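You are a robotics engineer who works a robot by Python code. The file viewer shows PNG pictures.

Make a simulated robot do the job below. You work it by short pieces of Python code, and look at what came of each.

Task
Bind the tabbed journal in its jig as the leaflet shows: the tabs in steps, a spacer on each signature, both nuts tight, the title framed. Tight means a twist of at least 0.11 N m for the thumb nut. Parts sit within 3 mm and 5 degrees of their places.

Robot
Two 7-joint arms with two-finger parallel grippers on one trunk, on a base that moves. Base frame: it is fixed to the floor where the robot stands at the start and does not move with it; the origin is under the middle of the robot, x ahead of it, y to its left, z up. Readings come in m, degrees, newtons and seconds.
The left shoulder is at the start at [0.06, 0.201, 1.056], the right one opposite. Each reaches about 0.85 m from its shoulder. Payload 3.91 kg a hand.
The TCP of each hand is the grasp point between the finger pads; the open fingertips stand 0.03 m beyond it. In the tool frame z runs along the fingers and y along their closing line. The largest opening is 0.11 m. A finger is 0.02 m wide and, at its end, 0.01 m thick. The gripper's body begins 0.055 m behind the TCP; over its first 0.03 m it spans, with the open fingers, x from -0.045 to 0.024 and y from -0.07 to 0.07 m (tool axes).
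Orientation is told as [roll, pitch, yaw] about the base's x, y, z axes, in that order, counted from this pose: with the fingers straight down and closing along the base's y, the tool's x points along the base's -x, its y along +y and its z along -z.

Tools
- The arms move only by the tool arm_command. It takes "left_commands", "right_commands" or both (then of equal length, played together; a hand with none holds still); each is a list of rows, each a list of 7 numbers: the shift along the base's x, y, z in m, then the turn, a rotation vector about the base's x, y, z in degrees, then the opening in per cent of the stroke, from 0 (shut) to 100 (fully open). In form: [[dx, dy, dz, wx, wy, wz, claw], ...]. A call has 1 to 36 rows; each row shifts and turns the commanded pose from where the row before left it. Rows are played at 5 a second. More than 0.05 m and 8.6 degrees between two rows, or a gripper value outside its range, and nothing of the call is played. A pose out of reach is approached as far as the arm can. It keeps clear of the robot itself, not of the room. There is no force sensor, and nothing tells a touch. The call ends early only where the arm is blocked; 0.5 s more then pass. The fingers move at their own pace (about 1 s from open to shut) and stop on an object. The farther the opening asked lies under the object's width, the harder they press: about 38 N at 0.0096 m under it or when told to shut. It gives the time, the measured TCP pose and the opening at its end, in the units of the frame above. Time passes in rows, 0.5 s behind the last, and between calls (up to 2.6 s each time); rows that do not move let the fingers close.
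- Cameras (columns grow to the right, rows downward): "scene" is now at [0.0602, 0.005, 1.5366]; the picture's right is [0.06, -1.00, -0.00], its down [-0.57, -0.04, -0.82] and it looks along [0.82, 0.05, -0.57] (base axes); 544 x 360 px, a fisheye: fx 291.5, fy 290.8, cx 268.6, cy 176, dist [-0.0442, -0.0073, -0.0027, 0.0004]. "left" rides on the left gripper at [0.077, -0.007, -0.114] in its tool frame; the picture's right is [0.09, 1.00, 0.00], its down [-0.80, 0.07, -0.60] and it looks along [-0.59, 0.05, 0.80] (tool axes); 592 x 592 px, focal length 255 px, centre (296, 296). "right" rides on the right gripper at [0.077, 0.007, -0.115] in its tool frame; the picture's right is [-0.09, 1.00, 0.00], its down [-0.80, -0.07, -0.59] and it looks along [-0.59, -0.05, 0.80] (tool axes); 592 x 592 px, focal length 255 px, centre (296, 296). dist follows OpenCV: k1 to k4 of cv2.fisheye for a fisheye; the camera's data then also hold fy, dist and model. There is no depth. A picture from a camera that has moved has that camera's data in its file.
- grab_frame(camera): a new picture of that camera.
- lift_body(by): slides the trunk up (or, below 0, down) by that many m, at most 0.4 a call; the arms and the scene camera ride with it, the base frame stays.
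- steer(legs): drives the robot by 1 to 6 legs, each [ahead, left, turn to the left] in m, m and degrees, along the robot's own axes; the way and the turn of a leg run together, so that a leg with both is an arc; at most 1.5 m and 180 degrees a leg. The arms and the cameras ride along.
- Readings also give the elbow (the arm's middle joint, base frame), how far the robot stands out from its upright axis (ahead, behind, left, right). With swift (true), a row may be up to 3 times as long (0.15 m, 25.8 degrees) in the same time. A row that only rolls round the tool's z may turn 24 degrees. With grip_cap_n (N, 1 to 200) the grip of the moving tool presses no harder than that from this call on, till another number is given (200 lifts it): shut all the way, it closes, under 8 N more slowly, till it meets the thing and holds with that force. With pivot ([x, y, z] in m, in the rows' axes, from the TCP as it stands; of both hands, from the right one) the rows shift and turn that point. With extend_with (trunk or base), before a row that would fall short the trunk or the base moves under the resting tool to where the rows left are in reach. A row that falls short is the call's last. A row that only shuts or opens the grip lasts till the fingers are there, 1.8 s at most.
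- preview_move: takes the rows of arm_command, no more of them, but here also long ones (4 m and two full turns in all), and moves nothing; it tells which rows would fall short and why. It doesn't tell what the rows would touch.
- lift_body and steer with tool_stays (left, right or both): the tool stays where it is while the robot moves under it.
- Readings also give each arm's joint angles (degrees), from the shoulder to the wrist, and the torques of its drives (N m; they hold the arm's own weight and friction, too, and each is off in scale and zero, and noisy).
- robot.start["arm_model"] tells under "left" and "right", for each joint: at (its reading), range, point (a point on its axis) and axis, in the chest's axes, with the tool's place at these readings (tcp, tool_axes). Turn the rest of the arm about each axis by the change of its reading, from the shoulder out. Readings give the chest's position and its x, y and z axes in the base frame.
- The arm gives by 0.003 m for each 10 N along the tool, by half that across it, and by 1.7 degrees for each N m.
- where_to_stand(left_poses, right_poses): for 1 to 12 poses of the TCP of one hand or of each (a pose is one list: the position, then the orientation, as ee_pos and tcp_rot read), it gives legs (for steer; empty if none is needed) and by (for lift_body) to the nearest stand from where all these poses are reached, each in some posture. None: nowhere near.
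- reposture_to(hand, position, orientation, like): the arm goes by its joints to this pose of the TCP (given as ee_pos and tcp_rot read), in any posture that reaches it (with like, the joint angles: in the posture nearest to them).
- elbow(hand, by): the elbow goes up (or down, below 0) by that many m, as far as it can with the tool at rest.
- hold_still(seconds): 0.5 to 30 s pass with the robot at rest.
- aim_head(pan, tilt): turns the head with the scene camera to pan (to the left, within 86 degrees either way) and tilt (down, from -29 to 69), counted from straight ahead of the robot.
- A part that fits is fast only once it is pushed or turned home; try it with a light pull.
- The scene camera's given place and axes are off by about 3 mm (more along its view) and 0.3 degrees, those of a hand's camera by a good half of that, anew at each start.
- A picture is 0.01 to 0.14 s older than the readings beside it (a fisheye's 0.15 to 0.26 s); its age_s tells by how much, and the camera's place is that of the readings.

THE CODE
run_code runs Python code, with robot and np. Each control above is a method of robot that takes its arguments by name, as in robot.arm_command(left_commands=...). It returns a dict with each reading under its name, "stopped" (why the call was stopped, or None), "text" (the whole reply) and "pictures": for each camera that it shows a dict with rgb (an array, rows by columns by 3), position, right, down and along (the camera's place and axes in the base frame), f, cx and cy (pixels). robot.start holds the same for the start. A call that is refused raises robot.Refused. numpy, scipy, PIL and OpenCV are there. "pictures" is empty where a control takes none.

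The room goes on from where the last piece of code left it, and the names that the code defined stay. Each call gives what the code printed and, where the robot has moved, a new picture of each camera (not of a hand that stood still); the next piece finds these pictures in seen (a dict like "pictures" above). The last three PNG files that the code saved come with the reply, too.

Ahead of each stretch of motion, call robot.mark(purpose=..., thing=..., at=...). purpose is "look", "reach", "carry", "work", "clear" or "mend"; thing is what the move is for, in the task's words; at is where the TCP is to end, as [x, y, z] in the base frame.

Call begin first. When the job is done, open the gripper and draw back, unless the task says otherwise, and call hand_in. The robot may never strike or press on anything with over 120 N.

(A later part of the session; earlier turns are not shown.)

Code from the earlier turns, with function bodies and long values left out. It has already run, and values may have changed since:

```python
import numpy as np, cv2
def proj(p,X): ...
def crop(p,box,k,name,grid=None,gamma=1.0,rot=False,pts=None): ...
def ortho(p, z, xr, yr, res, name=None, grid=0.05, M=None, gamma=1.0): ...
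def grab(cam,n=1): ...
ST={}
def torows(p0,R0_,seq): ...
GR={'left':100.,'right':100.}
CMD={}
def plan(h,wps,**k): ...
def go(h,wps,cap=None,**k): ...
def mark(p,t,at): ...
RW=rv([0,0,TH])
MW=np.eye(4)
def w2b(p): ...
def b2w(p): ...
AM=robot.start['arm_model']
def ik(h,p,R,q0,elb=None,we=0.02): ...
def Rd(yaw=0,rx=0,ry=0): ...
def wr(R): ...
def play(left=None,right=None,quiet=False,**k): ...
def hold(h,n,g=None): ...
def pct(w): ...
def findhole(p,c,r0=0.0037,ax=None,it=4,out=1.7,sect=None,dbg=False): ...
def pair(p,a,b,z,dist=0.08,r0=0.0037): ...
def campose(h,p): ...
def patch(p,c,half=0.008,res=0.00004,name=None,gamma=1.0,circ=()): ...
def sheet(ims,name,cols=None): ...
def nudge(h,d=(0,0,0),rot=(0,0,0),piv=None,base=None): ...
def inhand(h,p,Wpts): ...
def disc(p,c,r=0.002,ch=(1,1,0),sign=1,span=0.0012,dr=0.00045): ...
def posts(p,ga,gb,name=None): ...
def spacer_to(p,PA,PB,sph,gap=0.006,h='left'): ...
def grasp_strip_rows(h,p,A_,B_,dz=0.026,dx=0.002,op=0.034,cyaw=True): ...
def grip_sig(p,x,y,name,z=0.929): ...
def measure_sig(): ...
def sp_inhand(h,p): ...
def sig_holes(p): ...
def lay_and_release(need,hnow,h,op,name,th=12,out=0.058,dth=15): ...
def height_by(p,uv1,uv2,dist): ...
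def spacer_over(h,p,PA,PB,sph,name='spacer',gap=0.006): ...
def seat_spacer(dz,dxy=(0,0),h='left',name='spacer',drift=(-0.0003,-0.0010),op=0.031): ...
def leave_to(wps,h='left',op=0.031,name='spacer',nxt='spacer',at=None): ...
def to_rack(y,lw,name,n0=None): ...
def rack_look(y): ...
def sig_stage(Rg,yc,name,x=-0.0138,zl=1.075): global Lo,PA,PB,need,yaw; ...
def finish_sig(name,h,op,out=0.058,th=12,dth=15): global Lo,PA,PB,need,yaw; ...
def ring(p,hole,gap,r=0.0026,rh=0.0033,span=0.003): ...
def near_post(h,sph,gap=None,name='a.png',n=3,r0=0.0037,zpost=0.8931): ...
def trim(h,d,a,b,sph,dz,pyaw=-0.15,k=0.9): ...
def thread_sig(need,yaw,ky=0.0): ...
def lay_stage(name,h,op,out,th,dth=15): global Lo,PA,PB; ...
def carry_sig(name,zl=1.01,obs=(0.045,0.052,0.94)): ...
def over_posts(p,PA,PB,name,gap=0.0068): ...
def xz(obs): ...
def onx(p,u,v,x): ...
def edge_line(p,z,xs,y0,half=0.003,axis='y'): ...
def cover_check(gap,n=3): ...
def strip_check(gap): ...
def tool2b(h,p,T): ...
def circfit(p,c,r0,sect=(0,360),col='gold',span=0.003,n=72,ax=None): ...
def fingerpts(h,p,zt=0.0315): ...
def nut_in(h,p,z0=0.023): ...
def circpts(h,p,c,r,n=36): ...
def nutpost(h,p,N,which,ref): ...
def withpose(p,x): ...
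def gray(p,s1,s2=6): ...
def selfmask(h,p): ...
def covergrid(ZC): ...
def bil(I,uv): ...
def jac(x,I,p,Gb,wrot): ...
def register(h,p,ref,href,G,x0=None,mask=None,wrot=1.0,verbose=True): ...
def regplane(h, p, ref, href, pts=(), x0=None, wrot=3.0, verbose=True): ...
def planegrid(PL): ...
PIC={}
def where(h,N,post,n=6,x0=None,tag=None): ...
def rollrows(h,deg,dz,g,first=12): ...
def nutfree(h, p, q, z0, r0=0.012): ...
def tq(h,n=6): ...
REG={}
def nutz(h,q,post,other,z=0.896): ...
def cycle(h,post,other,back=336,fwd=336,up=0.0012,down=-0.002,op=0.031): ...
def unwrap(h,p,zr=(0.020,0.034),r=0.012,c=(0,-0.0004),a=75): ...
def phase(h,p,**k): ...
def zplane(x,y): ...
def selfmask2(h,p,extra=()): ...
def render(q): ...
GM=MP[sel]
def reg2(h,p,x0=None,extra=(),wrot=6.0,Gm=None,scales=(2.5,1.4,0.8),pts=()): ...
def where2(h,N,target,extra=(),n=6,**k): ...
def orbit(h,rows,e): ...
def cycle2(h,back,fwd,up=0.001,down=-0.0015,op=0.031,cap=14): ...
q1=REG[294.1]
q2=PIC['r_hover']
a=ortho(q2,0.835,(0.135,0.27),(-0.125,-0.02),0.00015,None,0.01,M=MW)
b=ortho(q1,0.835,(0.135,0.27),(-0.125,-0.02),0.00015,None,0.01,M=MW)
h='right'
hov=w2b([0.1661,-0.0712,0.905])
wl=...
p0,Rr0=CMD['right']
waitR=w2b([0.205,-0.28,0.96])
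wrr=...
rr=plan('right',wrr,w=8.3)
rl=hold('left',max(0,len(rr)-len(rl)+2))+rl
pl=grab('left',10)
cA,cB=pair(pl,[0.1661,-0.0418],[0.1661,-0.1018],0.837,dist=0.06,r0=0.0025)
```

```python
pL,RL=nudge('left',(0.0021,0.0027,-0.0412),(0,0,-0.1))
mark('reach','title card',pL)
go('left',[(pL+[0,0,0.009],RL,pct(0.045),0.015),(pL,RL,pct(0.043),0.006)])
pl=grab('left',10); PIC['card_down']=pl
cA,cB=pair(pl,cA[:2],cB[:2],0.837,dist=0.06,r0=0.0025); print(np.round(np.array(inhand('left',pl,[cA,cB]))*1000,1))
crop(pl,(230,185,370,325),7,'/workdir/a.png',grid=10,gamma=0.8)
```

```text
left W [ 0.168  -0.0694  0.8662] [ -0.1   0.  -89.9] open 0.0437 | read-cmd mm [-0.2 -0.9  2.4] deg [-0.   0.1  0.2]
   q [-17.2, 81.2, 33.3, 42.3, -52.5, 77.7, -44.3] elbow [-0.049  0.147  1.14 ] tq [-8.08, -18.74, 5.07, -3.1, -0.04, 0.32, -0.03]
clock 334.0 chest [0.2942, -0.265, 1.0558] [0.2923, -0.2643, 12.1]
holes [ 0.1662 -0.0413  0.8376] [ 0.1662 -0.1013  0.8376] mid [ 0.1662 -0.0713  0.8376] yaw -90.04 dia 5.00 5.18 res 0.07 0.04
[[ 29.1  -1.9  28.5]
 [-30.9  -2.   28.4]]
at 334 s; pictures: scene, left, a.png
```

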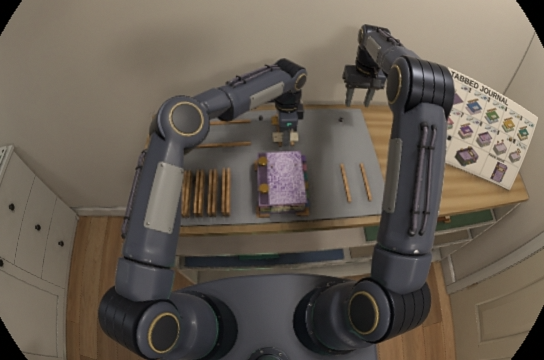

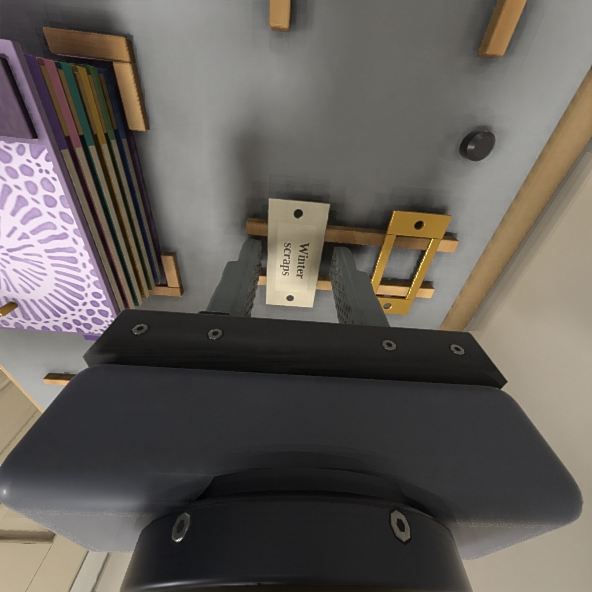

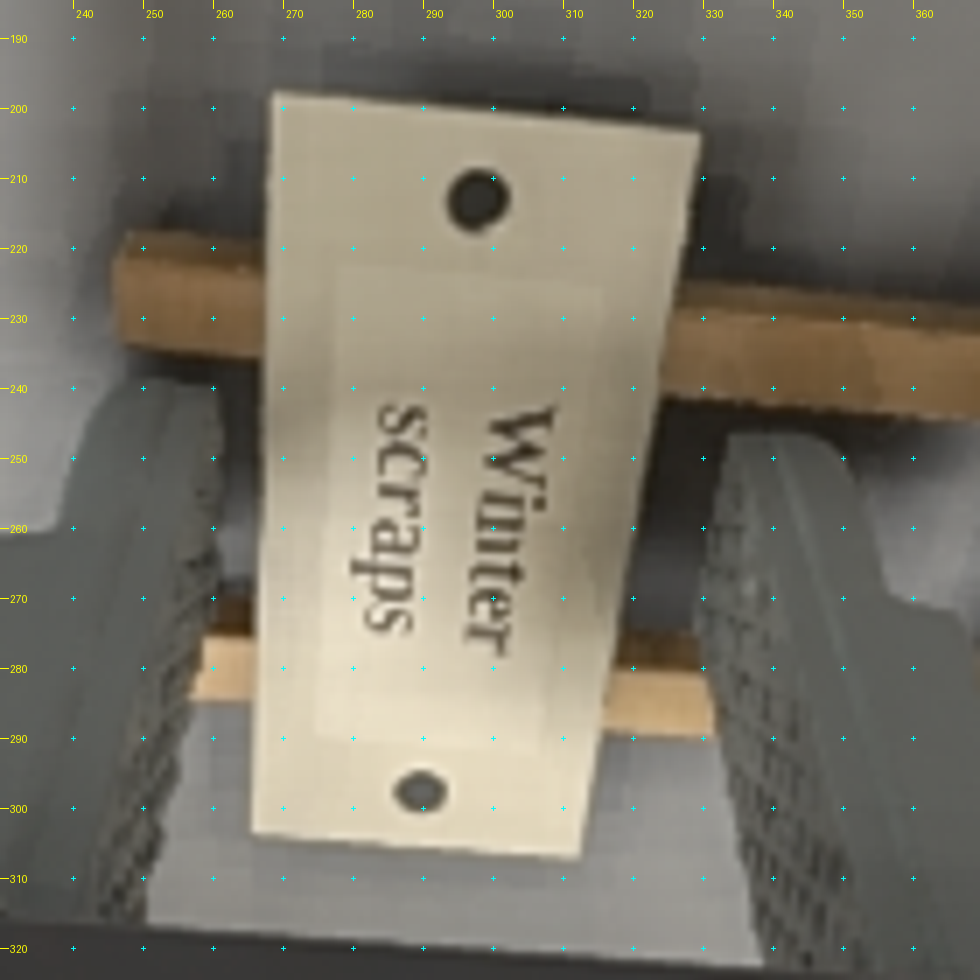

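```python
crop(pl,(20,20,200,320),5,'/workdir/b.png',gamma=0.6)
p1,R1=nudge('left',(-0.0006,0,-0.0010))
mark('reach','title card',p1)
r=play(left=torows(*CMD['left'],[(p1,R1,GR['left'])])+hold('left',1,0),grip_cap_n=12)
PINS=np.array([[0.0302,-0.0238,0.8865],[0.0301,-0.0837,0.8885]]); PC=PINS.mean(0)
if 0.030<r['left_opening']<0.036:
    p0,Rl0=CMD['left']; tgt=w2b([0.0308,-0.0530,0.9275])
    mark('carry','title card',tgt)
    go('left',[(p0+[0,0,0.035],Rl0,0,0.015),(w2b([0.14,-0.068,0.95]),Rd(-90.1,-0.5),0,0.03),(w2b([0.04,-0.056,0.953]),Rd(-90.1,-2),0,0.03),(tgt+[0,0,0.012],Rd(-90.1,-2),0,0.015),(tgt,Rd(-90.1,-2),0,0.007)])
    def platehull(z=0.028): return [[x,y,z_] for x in(0.039,-0.040) for y in(0.019,-0.019) for z_ in(z-0.001,z+0.003)]
    def plate_in(h,p,z=0.028,r0=0.0025):
        P_,R_=campose(h,p); ax=R_[:,:2]; C=p['position']
        ca,ra,ea=findhole(p,tool2b(h,p,[0.0295,0,z]),r0,ax=ax); cb,rb,eb=findhole(p,tool2b(h,p,[-0.0305,0,z]),r0,ax=ax)
        k=0.06/np.linalg.norm(ca-cb); a=((C+(ca-C)*k)-P_)@R_; b=((C+(cb-C)*k)-P_)@R_
        print('holes in hand',np.round(a*1000,2),np.round(b*1000,2),'dia %.2f %.2f res %.2f %.2f'%(2*ra*k,2*rb*k,ea,eb)); return a,b
    pl,q,e=where2('left',[0,0,0.028],PC,[platehull()],n=10)
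    a_,b_=plate_in('left',pl)
    crop(pl,(190,130,400,325),5,'/workdir/a.png',grid=10,gamma=0.9)
```

```text
left W [ 0.1677 -0.0693  0.8651] [  0.    0.1 -90. ] open 0.0333 | read-cmd mm [ 0.1 -0.8  2.3] deg [ 0.1 -0.   0.1]
   q [-17.2, 81.1, 33.1, 42.7, -52.6, 77.5, -44.0] elbow [-0.05   0.148  1.143] tq [-8.25, -18.58, 5.13, -3.01, 0.0, 0.31, -0.04]
clock 335.5 chest [0.2942, -0.265, 1.0558] [0.2923, -0.2643, 12.1]
left W [ 0.0316 -0.053   0.9291] [ -0.1  -1.8 -90. ] open 0.0333 | read-cmd mm [0.8 0.  1.6] deg [0.2 0.1 0.1]
   q [-12.7, 59.0, 37.6, 83.8, -50.5, 68.4, -23.2] elbow [-0.087  0.223  1.241] tq [-6.23, -14.73, 6.44, -2.67, -0.08, 0.14, 0.02]
clock 338.1 chest [0.2939, -0.2649, 1.0553] [0.2923, -0.2643, 12.1]
reg n 20659 corr 0.974 shift [ 0.26 -2.24 -3.78] rot [-0.2   0.04  0.35]
tool [ 0.0317 -0.0555  0.926 ] [ -0.21  -1.9  -89.54] part - target mm [ 1.42 -2.64 10.48]
holes in hand [28.59 -0.5  27.04] [-31.41   0.1   27.04] dia 5.30 5.30 res 0.04 0.05
at 338 s; pictures: scene, left, b.png, a.png
```

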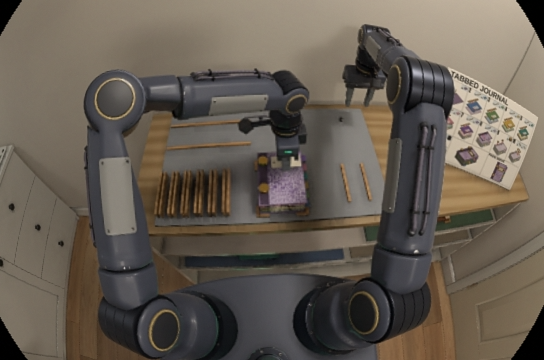

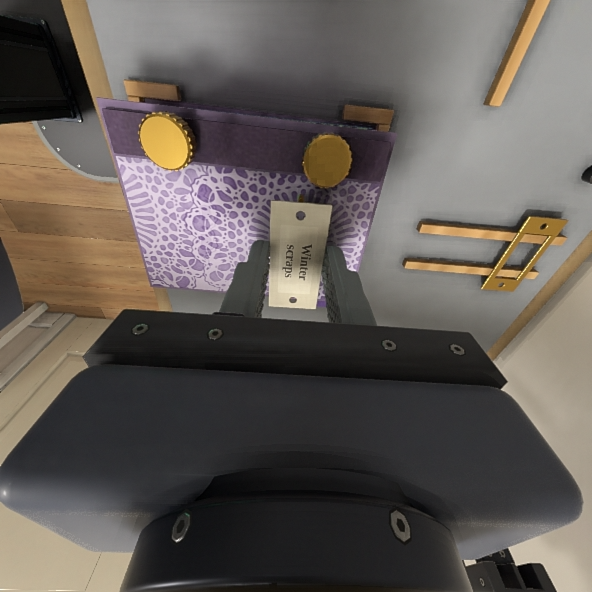

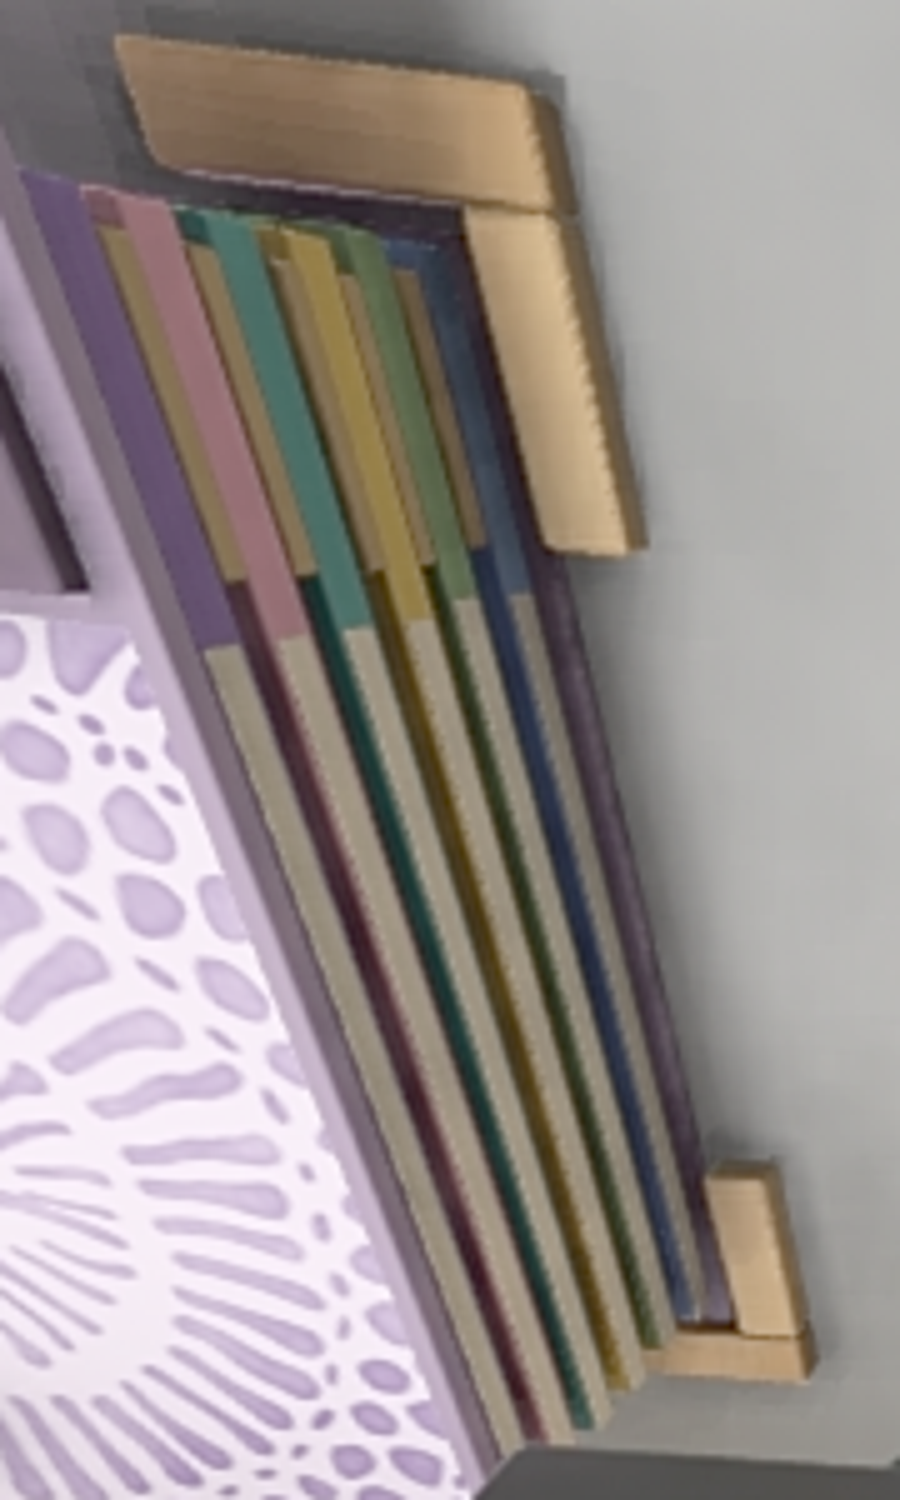

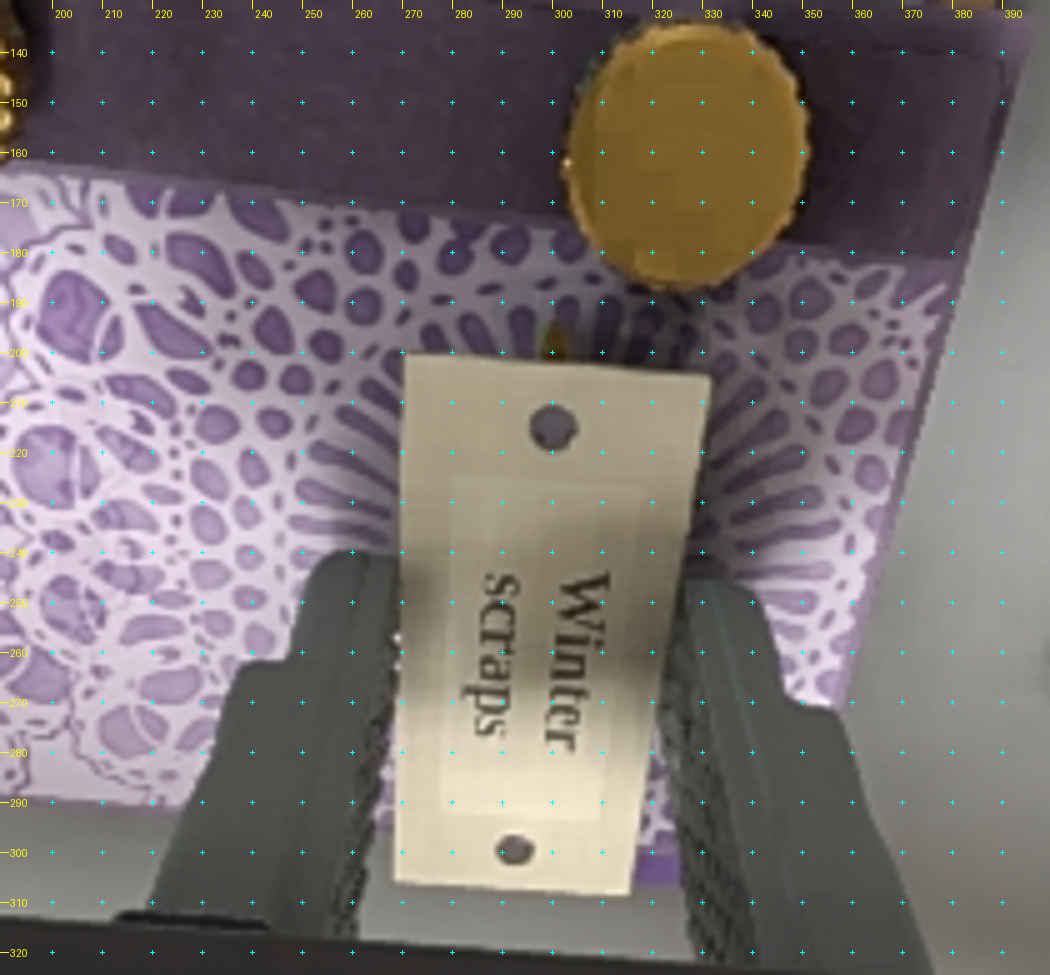

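```python
def plate_err(h,q,a,b):
    H=np.array([b2w(tool2b(h,q,a)),b2w(tool2b(h,q,b))]); H=H[np.argsort(-H[:,1])]
    E=H-PINS; dv=H[1]-H[0]; dp=PINS[1]-PINS[0]; yaw=np.degrees(np.arctan2(dv[1],dv[0])-np.arctan2(dp[1],dp[0]))
    print('hole - pin tip mm',np.round(E*1000,2).tolist(),'yaw err %.2f'%yaw); return E.mean(0),yaw
e,yw=plate_err('left',q,a_,b_); mid=(a_+b_)/2
p1,R1=nudge('left',(-e[0],-e[1],-0.004),(0,0,-yw),piv=mid); p2=p1+[0,0,-(e[2]-0.0022)+0.004]
mark('carry','title card',p2)
play(left=torows(*CMD['left'],[(p1,R1,0),((p1+p2)/2,R1,0),(p2,R1,0)]))
pl,q,_=where2('left',mid,PC,[platehull()],n=10); e,yw=plate_err('left',q,a_,b_)
sheet([patch(q,tool2b('left',q,x),0.006,3e-5,None,0.8,[(w2b(pn),0.0018,(255,0,0))]) for x,pn in((a_,PINS[0]),(b_,PINS[1]))],'/workdir/a.png',2)
```

```text
hole - pin tip mm [[0.64, -3.99, 11.5], [1.83, -4.05, 11.49]] yaw err 1.13
left W [ 0.029  -0.0495  0.9212] [ -0.3  -2.1 -91. ] open 0.0333 | read-cmd mm [-0.6 -0.6  3. ] deg [-0.09  0.31  0.22]
   q [-11.7, 59.1, 37.5, 85.2, -51.0, 66.8, -24.0] elbow [-0.085  0.225  1.237] tq [-6.74, -14.84, 6.43, -2.59, -0.12, 0.14, 0.05]
clock 339.0 chest [0.2939, -0.2648, 1.0553] [0.2923, -0.2643, 12.1]
reg n 18884 corr 0.981 shift [-0.05 -1.73 -3.23] rot [-0.17  0.03  0.5 ]
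tool [ 0.03   -0.0513  0.9174] [ -0.33  -2.4  -90.55] part - target mm [-0.52 -0.09  2.98]
hole - pin tip mm [[-0.58, -0.07, 2.73], [-0.46, -0.12, 3.24]] yaw err 0.12
at 339 s; pictures: scene, left, a.png
```

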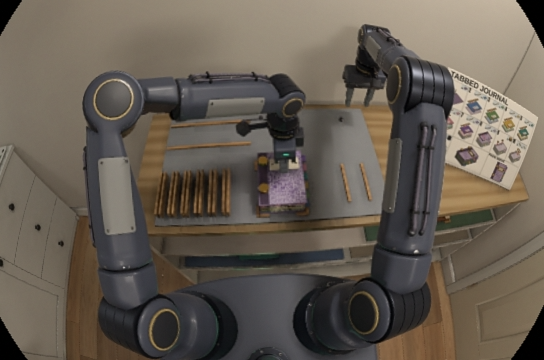

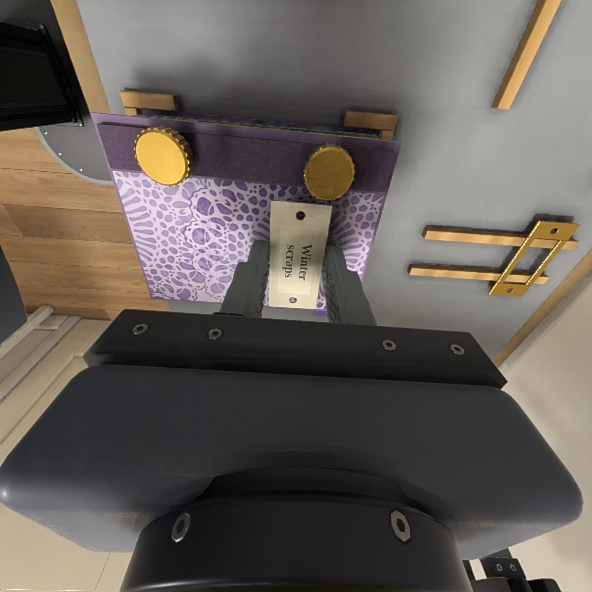

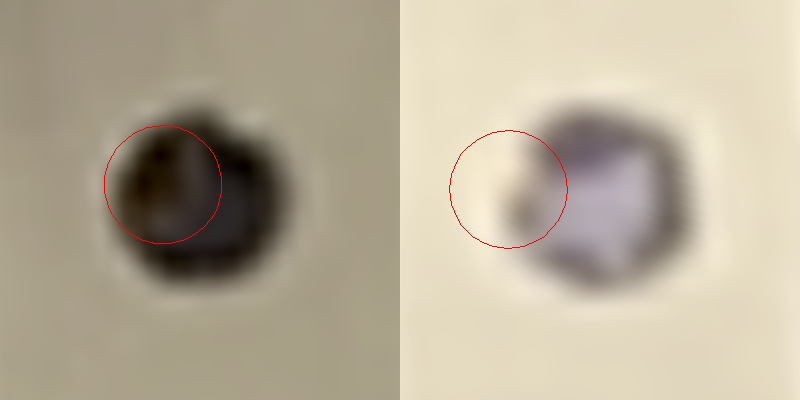

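```python
p1,R1=nudge('left',(0.0005,0.0001,-0.002)); p2=p1+[0,0,-0.0043]
mark('carry','title card',p2)
play(left=torows(*CMD['left'],[(p1,R1,0),((p1+p2)/2,R1,0),(p2,R1,0)]))
pl,q,_=where2('left',mid,PC,[platehull()],n=10); e,yw=plate_err('left',q,a_,b_)
crop(pl,(250,185,350,320),7,'/workdir/a.png',grid=10,gamma=0.8)
```

```text
left W [ 0.0312 -0.0499  0.9148] [ -0.1  -2.1 -91. ] open 0.0333 | read-cmd mm [ 1.  -1.   2.9] deg [-0.1   0.11  0.23]
   q [-11.7, 59.5, 37.1, 85.5, -51.4, 66.2, -23.8] elbow [-0.084  0.228  1.241] tq [-6.6, -14.07, 6.51, -2.14, 0.23, 0.29, 0.05]
clock 339.9 chest [0.294, -0.2648, 1.0553] [0.2923, -0.2643, 12.1]
reg n 18757 corr 0.984 shift [-0.66 -1.44 -3.19] rot [-0.28  0.04  0.44]
tool [ 0.0304 -0.0509  0.9121] [ -0.23  -2.43 -90.55] part - target mm [-0.13  0.25 -2.38]
hole - pin tip mm [[-0.19, 0.28, -2.65], [-0.07, 0.23, -2.11]] yaw err 0.11
at 340 s; pictures: scene, left, a.png
```

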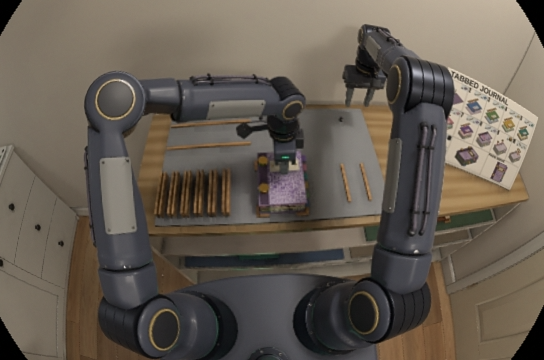

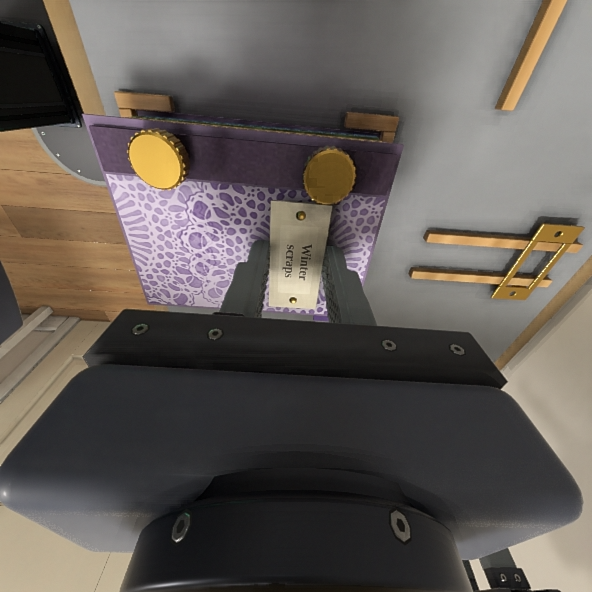

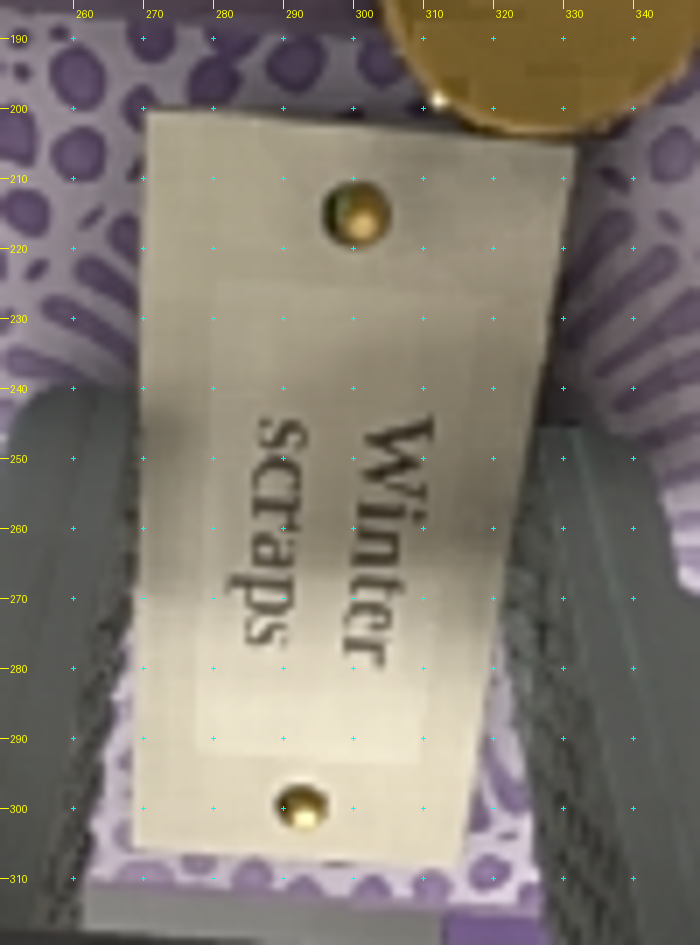

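```python
mark('clear','title card',CMD['left'][0])
play(left=hold('left',1,pct(0.043)))
pl=grab('left',10); pl['open']=ST['left_opening']; q=reg2('left',pl,extra=[platehull(0.031)]); PIC['card_rel']=pl; REG['card_rel']=q
crop(pl,(230,185,370,320),6,'/workdir/a.png',grid=10,gamma=0.8)
for h,P,yaw,ry in(('right',[0.2368,-0.072,0.864],90,0),('right',[0.2368,-0.072,0.93],90,0),('right',[0.245,0,0.862],65,0),('right',[0.245,0,0.91],65,0),('left',[0.245,0,0.862],0,0),('left',[0.245,0,0.91],0,0),('left',[0.245,0,0.91],-25,0),('right',[0.2365,-0.2585,0.862],0,0)):
    qq,ep,er,pts=ik(h,w2b(P),Rd(yaw,0,ry),np.array(ST[h+'_joint angles'])); print(h,P,np.round(qq,0),round(ep,4),round(er,2))
print(AM['left']['range'])
```

```text
left W [ 0.031  -0.05    0.9143] [ -0.2  -2.1 -91. ] open 0.0436 | read-cmd mm [ 0.9 -1.2  2.4] deg [-0.1   0.21  0.22]
   q [-11.7, 59.6, 37.1, 85.4, -51.4, 66.2, -23.8] elbow [-0.086  0.229  1.236] tq [-6.51, -14.52, 6.64, -2.94, -0.02, 0.22, 0.0]
clock 340.7 chest [0.2939, -0.2649, 1.0553] [0.2923, -0.2643, 12.1]
reg n 17061 corr 0.985 shift [-0.69 -1.48 -3.24] rot [-0.23  0.06  0.42]
right [0.2368, -0.072, 0.864] [-12.  72.  -8.  41. -13.  70. -75.] 0.0 0.0
right [0.2368, -0.072, 0.93] [-15.  68.  -9.  39. -11.  78. -75.] 0.0 0.0
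right [0.245, 0, 0.862] [-19.  82. -15.  26.  -5.  77. -47.] 0.0 0.0
right [0.245, 0, 0.91] [-20.  79. -15.  24.  -4.  83. -47.] 0.0 0.0
left [0.245, 0, 0.862] [-19.  95.  34.   2. -52.  90.  20.] 0.0003 0.08
left [0.245, 0, 0.91] [-21.  91.  31.   2. -49.  94.  20.] 0.0016 0.45
left [0.245, 0, 0.91] [-21.  91.  31.   2. -49.  94.  -5.] 0.0015 0.45
right [0.2365, -0.2585, 0.862] [ -1.  66. -23.  44.   1.  68.  -7.] 0.0 0.0
[[-129.0, 129.0], [-84.0, 118.0], [-147.0, 147.0], [2.0, 152.0], [-164.0, 164.0], [-115.0, 115.0], [-172.0, 172.0]]
at 341 s; pictures: scene, left, a.png
```

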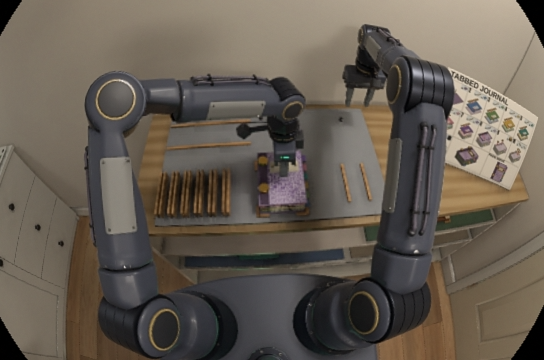

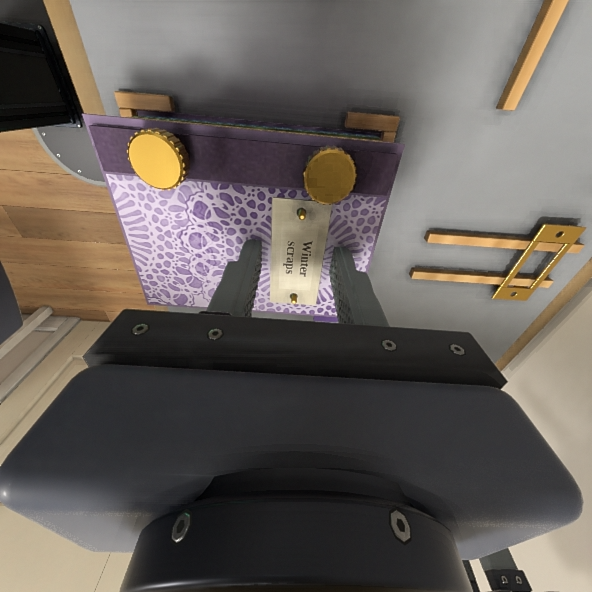

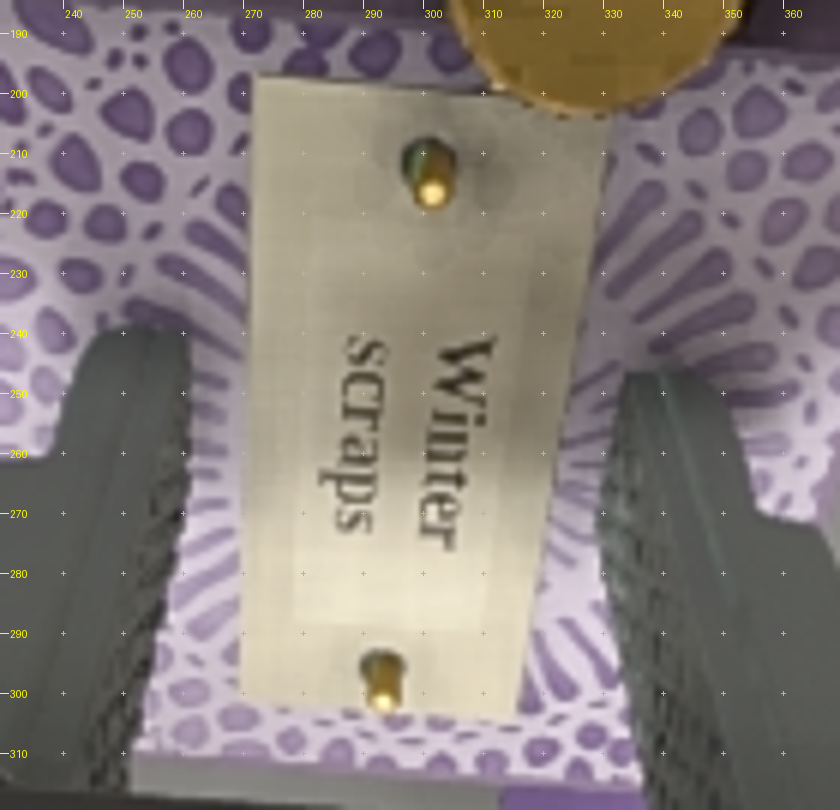

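```python
p0,Rl0=CMD['left']; restL=w2b([0.0,0.25,1.0])
wl=[(p0+[0,0,0.035],Rl0,pct(0.045),0.015),(w2b([0.025,-0.02,0.975]),Rd(-90),pct(0.05)),(restL,Rd(-80),pct(0.08))]
rl=plan('left',wl)
hov=w2b([0.2366,-0.0712,0.902])
wrr=[(w2b([0.2,-0.2,0.96]),Rd(42),pct(0.048)),(w2b([0.21,-0.11,0.948]),Rd(84),pct(0.048)),(w2b([0.235,-0.073,0.925]),Rd(90),pct(0.048),0.025),(hov,Rd(90.4),pct(0.048),0.012)]
rr=plan('right',wrr,w=8); print(len(rl),len(rr))
mark('clear','title card',restL)
play(left=rl[:],right=None) if False else None
mark('reach','frame',hov)
play(left=rl,right=hold('right',2)+rr)
pr=grab('right',10); PIC['frame_hover']=pr
ortho(pr,0.8345,(0.2,0.27),(-0.125,0.02),0.00015,'/workdir/a.png',0.01,M=MW)
fA,fB=pair(pr,[0.2368,-0.042],[0.2368,-0.102],0.8345,dist=0.06,r0=0.0026); print(np.round(np.array(inhand('right',pr,[fA,fB]))*1000,1))
```

```text
12 16
left W [0.0031 0.2484 1.0022] [  0.2   0.1 -79.7] open 0.0795 | read-cmd mm [ 3.1 -1.6  2.2] deg [ 0.13 -0.18  0.3 ]
   q [28.3, 23.3, 42.0, 104.3, -38.5, 67.7, -50.7] elbow [-0.253  0.386  1.329] tq [-4.91, -10.26, 5.33, -3.52, -0.15, 0.25, 0.05]
right W [ 0.2393 -0.0699  0.9014] [ 0.1  0.  90.2] open 0.0477 | read-cmd mm [ 2.7  1.3 -0.6] deg [-0.   0.1 -0.2]
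   q [-12.9, 69.6, -6.3, 40.1, -14.2, 74.6, -74.4] elbow [-0.051 -0.156  1.194] tq [-6.11, -21.57, 0.95, -6.19, 0.01, 0.04, 0.0]
clock 345.4 chest [0.2954, -0.2652, 1.0563] [0.2923, -0.2643, 12.1]
holes [ 0.2357 -0.0403  0.8321] [ 0.236  -0.1003  0.8321] mid [ 0.2359 -0.0703  0.8321] yaw -89.68 dia 4.80 6.22 res 0.07 0.17
[[-29.8   2.9  67.4]
 [ 30.2   2.8  67.3]]
at 345 s; pictures: scene, right, left, a.png
```

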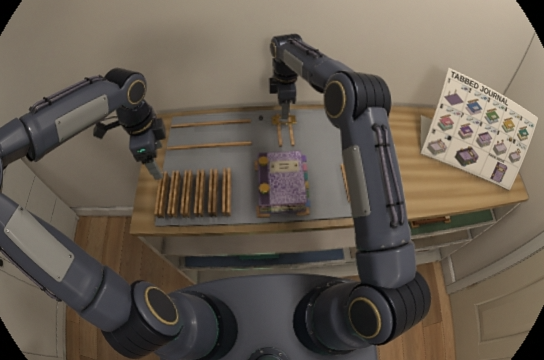

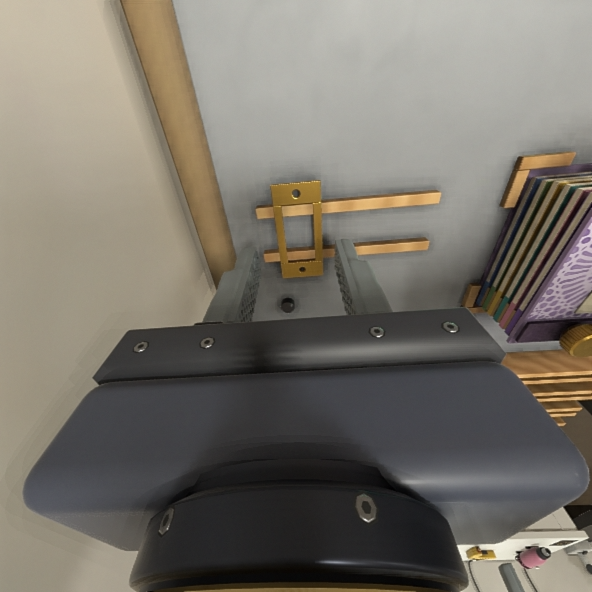

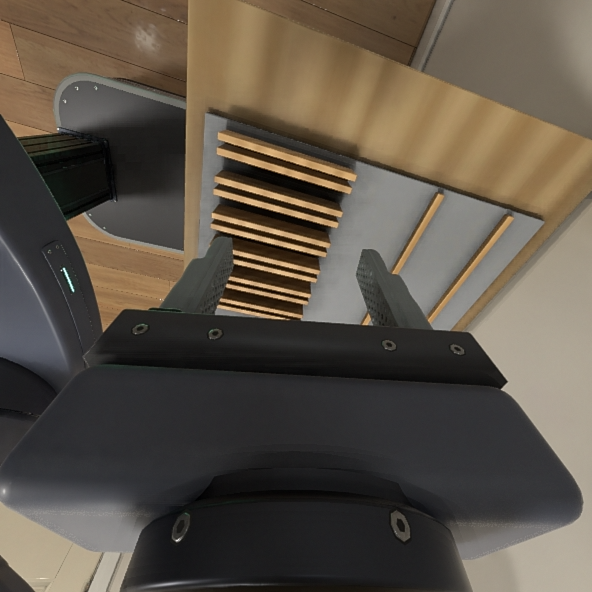

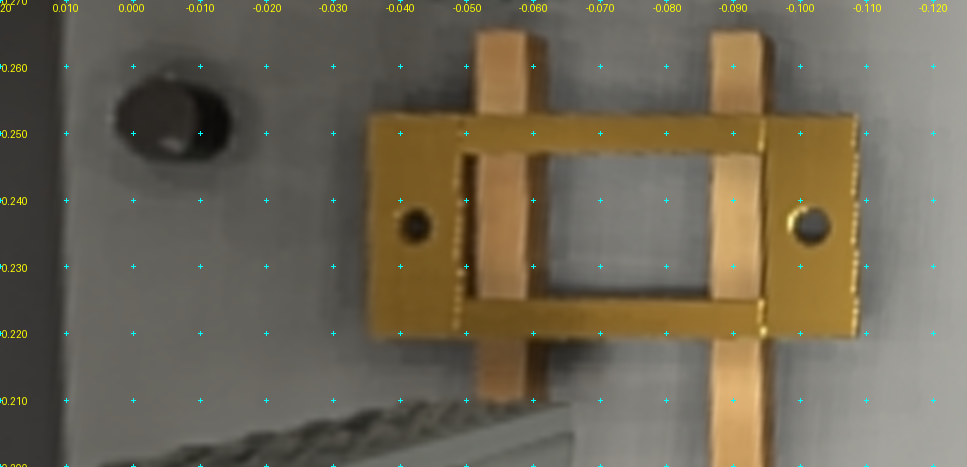

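```python
pR,RR=nudge('right',(-0.0020,-0.0010,-0.0372))
mark('reach','frame',pR)
go('right',[(pR+[0,0,0.009],RR,pct(0.045),0.015),(pR,RR,pct(0.043),0.006)])
pr=grab('right',10); PIC['frame_down']=pr
def corners(h,p,z,half=(0.037,0.017),c=(0,0)): return [proj(p,tool2b(h,p,[c[0]+sx*half[0],c[1]+sy*half[1],z])) for sx in(1,-1) for sy in(1,-1)]
a_,b_=plate_in('right',pr,0.029,0.0026)
crop(pr,(230,185,370,325),7,'/workdir/a.png',grid=10,gamma=0.8,pts=corners('right',pr,a_[2],c=(a_+b_)[:2]/2))
```

```text
right W [ 0.2341 -0.0726  0.8649] [-0.2  0.1 90.2] open 0.0439 | read-cmd mm [-0.5 -0.4  0.1] deg [-0.1 -0.2 -0.2]
   q [-12.0, 71.1, -6.5, 43.8, -14.7, 69.0, -73.8] elbow [-0.048 -0.154  1.182] tq [-5.97, -21.86, 1.04, -5.86, -0.03, -0.07, -0.06]
clock 346.8 chest [0.2954, -0.2652, 1.0563] [0.2923, -0.2643, 12.1]
holes in hand [28.71 -1.1  29.55] [-31.29  -1.17  29.55] dia 6.19 4.95 res 0.17 0.08
at 347 s; pictures: scene, right, a.png
```

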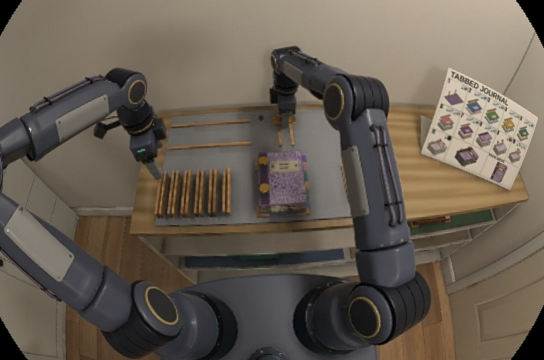

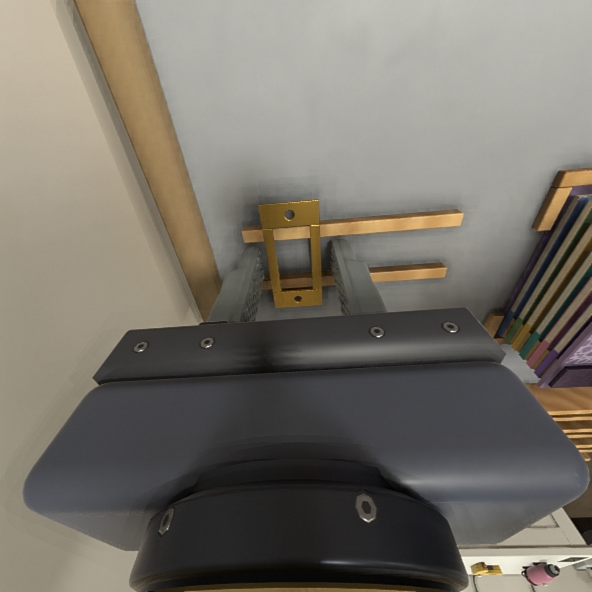

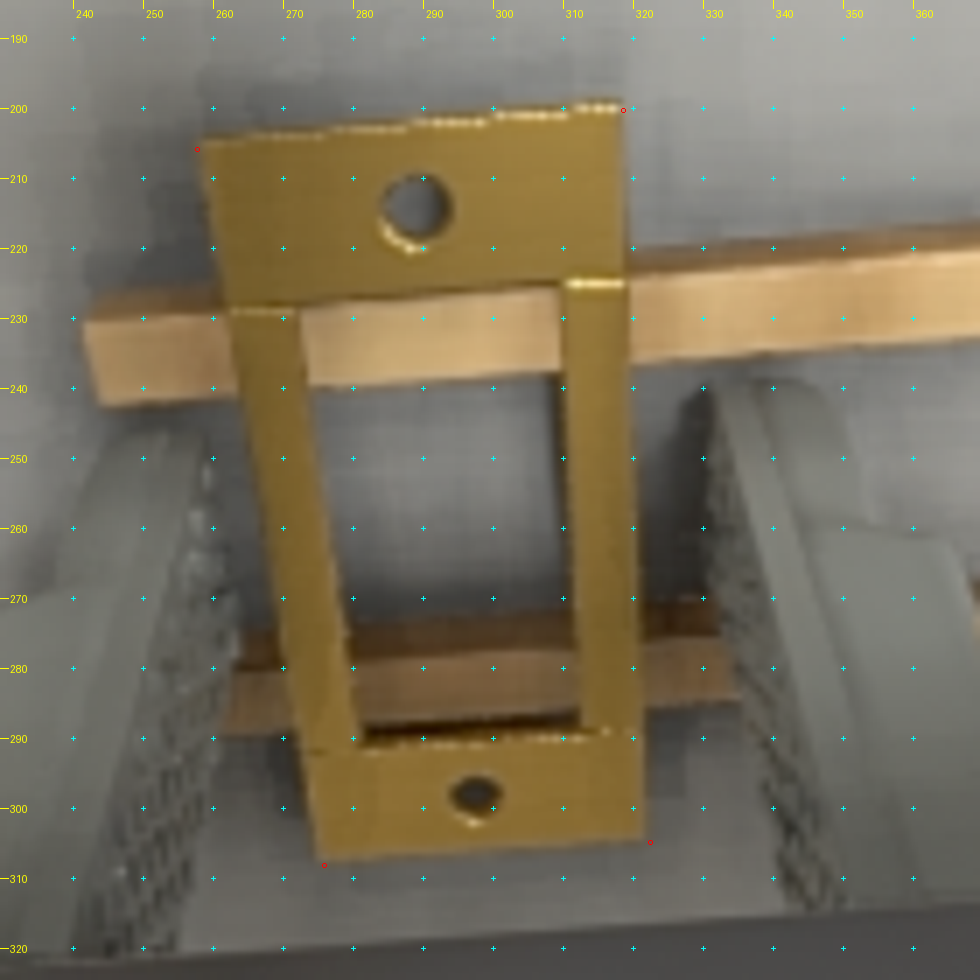

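```python
p1,R1=nudge('right',(0.0008,0,-0.0006))
mark('reach','frame',p1)
r=play(right=torows(*CMD['right'],[(p1,R1,GR['right'])])+hold('right',1,0),grip_cap_n=14)
GMW=(GM-w2b([0,0,0]))@RW
GM2=GM[~((np.abs(GMW[:,0]-0.0302)<0.0215)&(GMW[:,1]>-0.096))]
if 0.030<r['right_opening']<0.036:
    p0,Rr0=CMD['right']; tgt=w2b([0.0305,-0.0550,0.9265])
    mark('carry','frame',tgt)
    go('right',[(p0+[0,0,0.035],Rr0,0,0.015),(w2b([0.20,-0.070,0.948]),Rd(90.2,-0.5),0,0.03),(w2b([0.042,-0.057,0.953]),Rd(90,-2),0,0.035),(tgt+[0,0,0.012],Rd(90,-2),0,0.015),(tgt,Rd(90,-2),0,0.007)])
    pr,q,e=where2('right',[-0.001,0,0.029],PC,[platehull(0.029)],n=10,Gm=GM2)
    a_,b_=plate_in('right',pr,0.029,0.0026)
    crop(pr,(190,130,400,325),6,'/workdir/a.png',grid=10,gamma=0.9,pts=corners('right',pr,a_[2],c=(a_+b_)[:2]/2)+[proj(q,w2b(x)) for x in PINS])
```

```text
right W [ 0.2367 -0.0721  0.8646] [ 0.1  0.2 90.1] open 0.0333 | read-cmd mm [1.3 0.1 0.4] deg [-0.2  0.1 -0.3]
   q [-11.9, 71.7, -6.5, 42.5, -14.7, 70.0, -73.9] elbow [-0.046 -0.154  1.181] tq [-6.23, -20.93, 1.13, -6.26, -0.01, 0.11, -0.02]
clock 348.7 chest [0.2954, -0.2652, 1.0563] [0.2923, -0.2643, 12.1]
right W [ 0.0299 -0.0538  0.9256] [ 0.1  2.1 89.7] open 0.0333 | read-cmd mm [-0.6  1.2 -0.9] deg [-0.1  0.1 -0.3]
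   q [-28.1, 39.6, -10.0, 99.4, -18.7, 50.7, -55.7] elbow [-0.171 -0.175  1.337] tq [-3.86, -13.4, 1.58, -5.1, -0.01, 0.02, -0.01]
clock 351.8 chest [0.2941, -0.2639, 1.0552] [0.2923, -0.2643, 12.1]
reg n 18147 corr 0.983 shift [ 0.26 -0.47  0.97] rot [0.1  0.05 0.31]
tool [ 0.0309 -0.0552  0.9249] [3.000e-02 2.060e+00 9.013e+01] part - target mm [ 0.72 -1.52  8.35]
holes in hand [28.89  0.43 29.34] [-31.11   1.15  29.34] dia 5.89 5.05 res 0.11 0.07
at 352 s; pictures: scene, right, a.png
```

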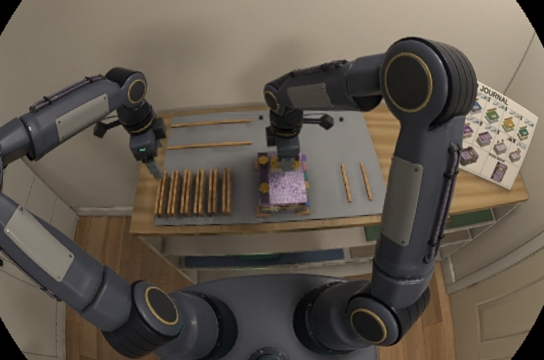

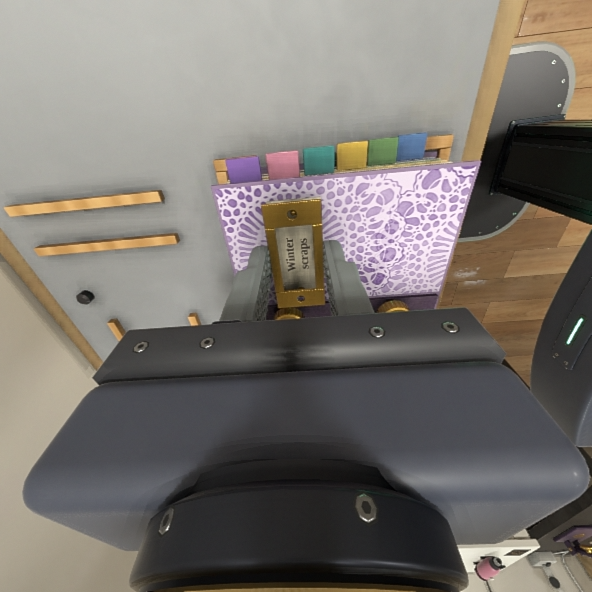

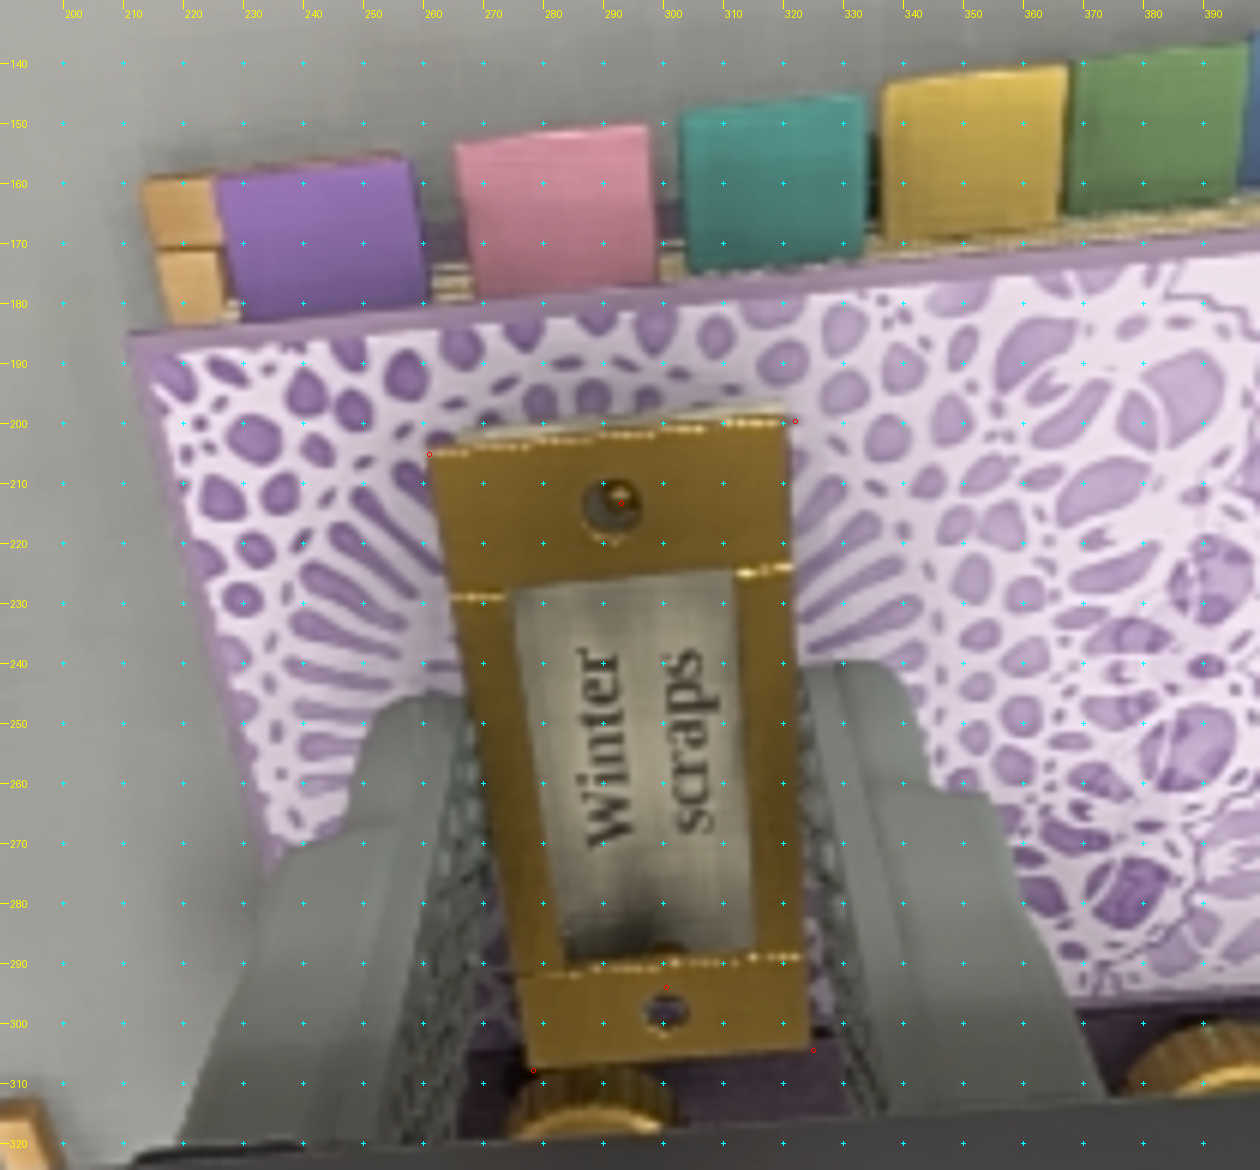

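```python
a_=np.array([0.0291,0.0002,0.0293]); b_=np.array([-0.0309,0.0008,0.0293]); mid=(a_+b_)/2
e,yw=plate_err('right',q,a_,b_)
p1,R1=nudge('right',(-e[0],-e[1],-0.002),(0,0,-yw),piv=mid); p2=p1+[0,0,-(e[2]-0.0022)+0.002]
mark('carry','frame',p2)
play(right=torows(*CMD['right'],[(p1,R1,0),((p1+p2)/2,R1,0),(p2,R1,0)]))
pr,q,_=where2('right',mid,PC,[platehull(0.029)],n=10,Gm=GM2); e,yw=plate_err('right',q,a_,b_)
sheet([patch(q,tool2b('right',q,x),0.006,3e-5,None,0.8,[(w2b(pn),0.0018,(255,0,0))]) for x,pn in((a_,PINS[1]),(b_,PINS[0]))],'/workdir/a.png',2)
```

```text
hole - pin tip mm [[-0.2, -1.6, 7.97], [0.64, -1.66, 8.13]] yaw err 0.80
right W [ 0.0297 -0.053   0.9212] [ 0.1  2.1 88.9] open 0.0333 | read-cmd mm [-0.6  0.3  0.6] deg [-0.1  0.1 -0.3]
   q [-28.1, 40.4, -10.2, 99.4, -18.6, 49.9, -54.9] elbow [-0.167 -0.173  1.334] tq [-3.94, -13.06, 1.52, -4.76, 0.0, 0.06, -0.01]
clock 353.0 chest [0.2941, -0.2639, 1.0552] [0.2923, -0.2643, 12.1]
reg n 18462 corr 0.984 shift [ 0.6 -2.2  0.6] rot [0.02 0.04 0.32]
tool [ 0.0312 -0.0541  0.9192] [ 0.12  2.09 89.31] part - target mm [ 0.53 -0.47  2.37]
hole - pin tip mm [[0.54, -0.44, 2.27], [0.51, -0.5, 2.46]] yaw err -0.03
at 353 s; pictures: scene, right, a.png
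```

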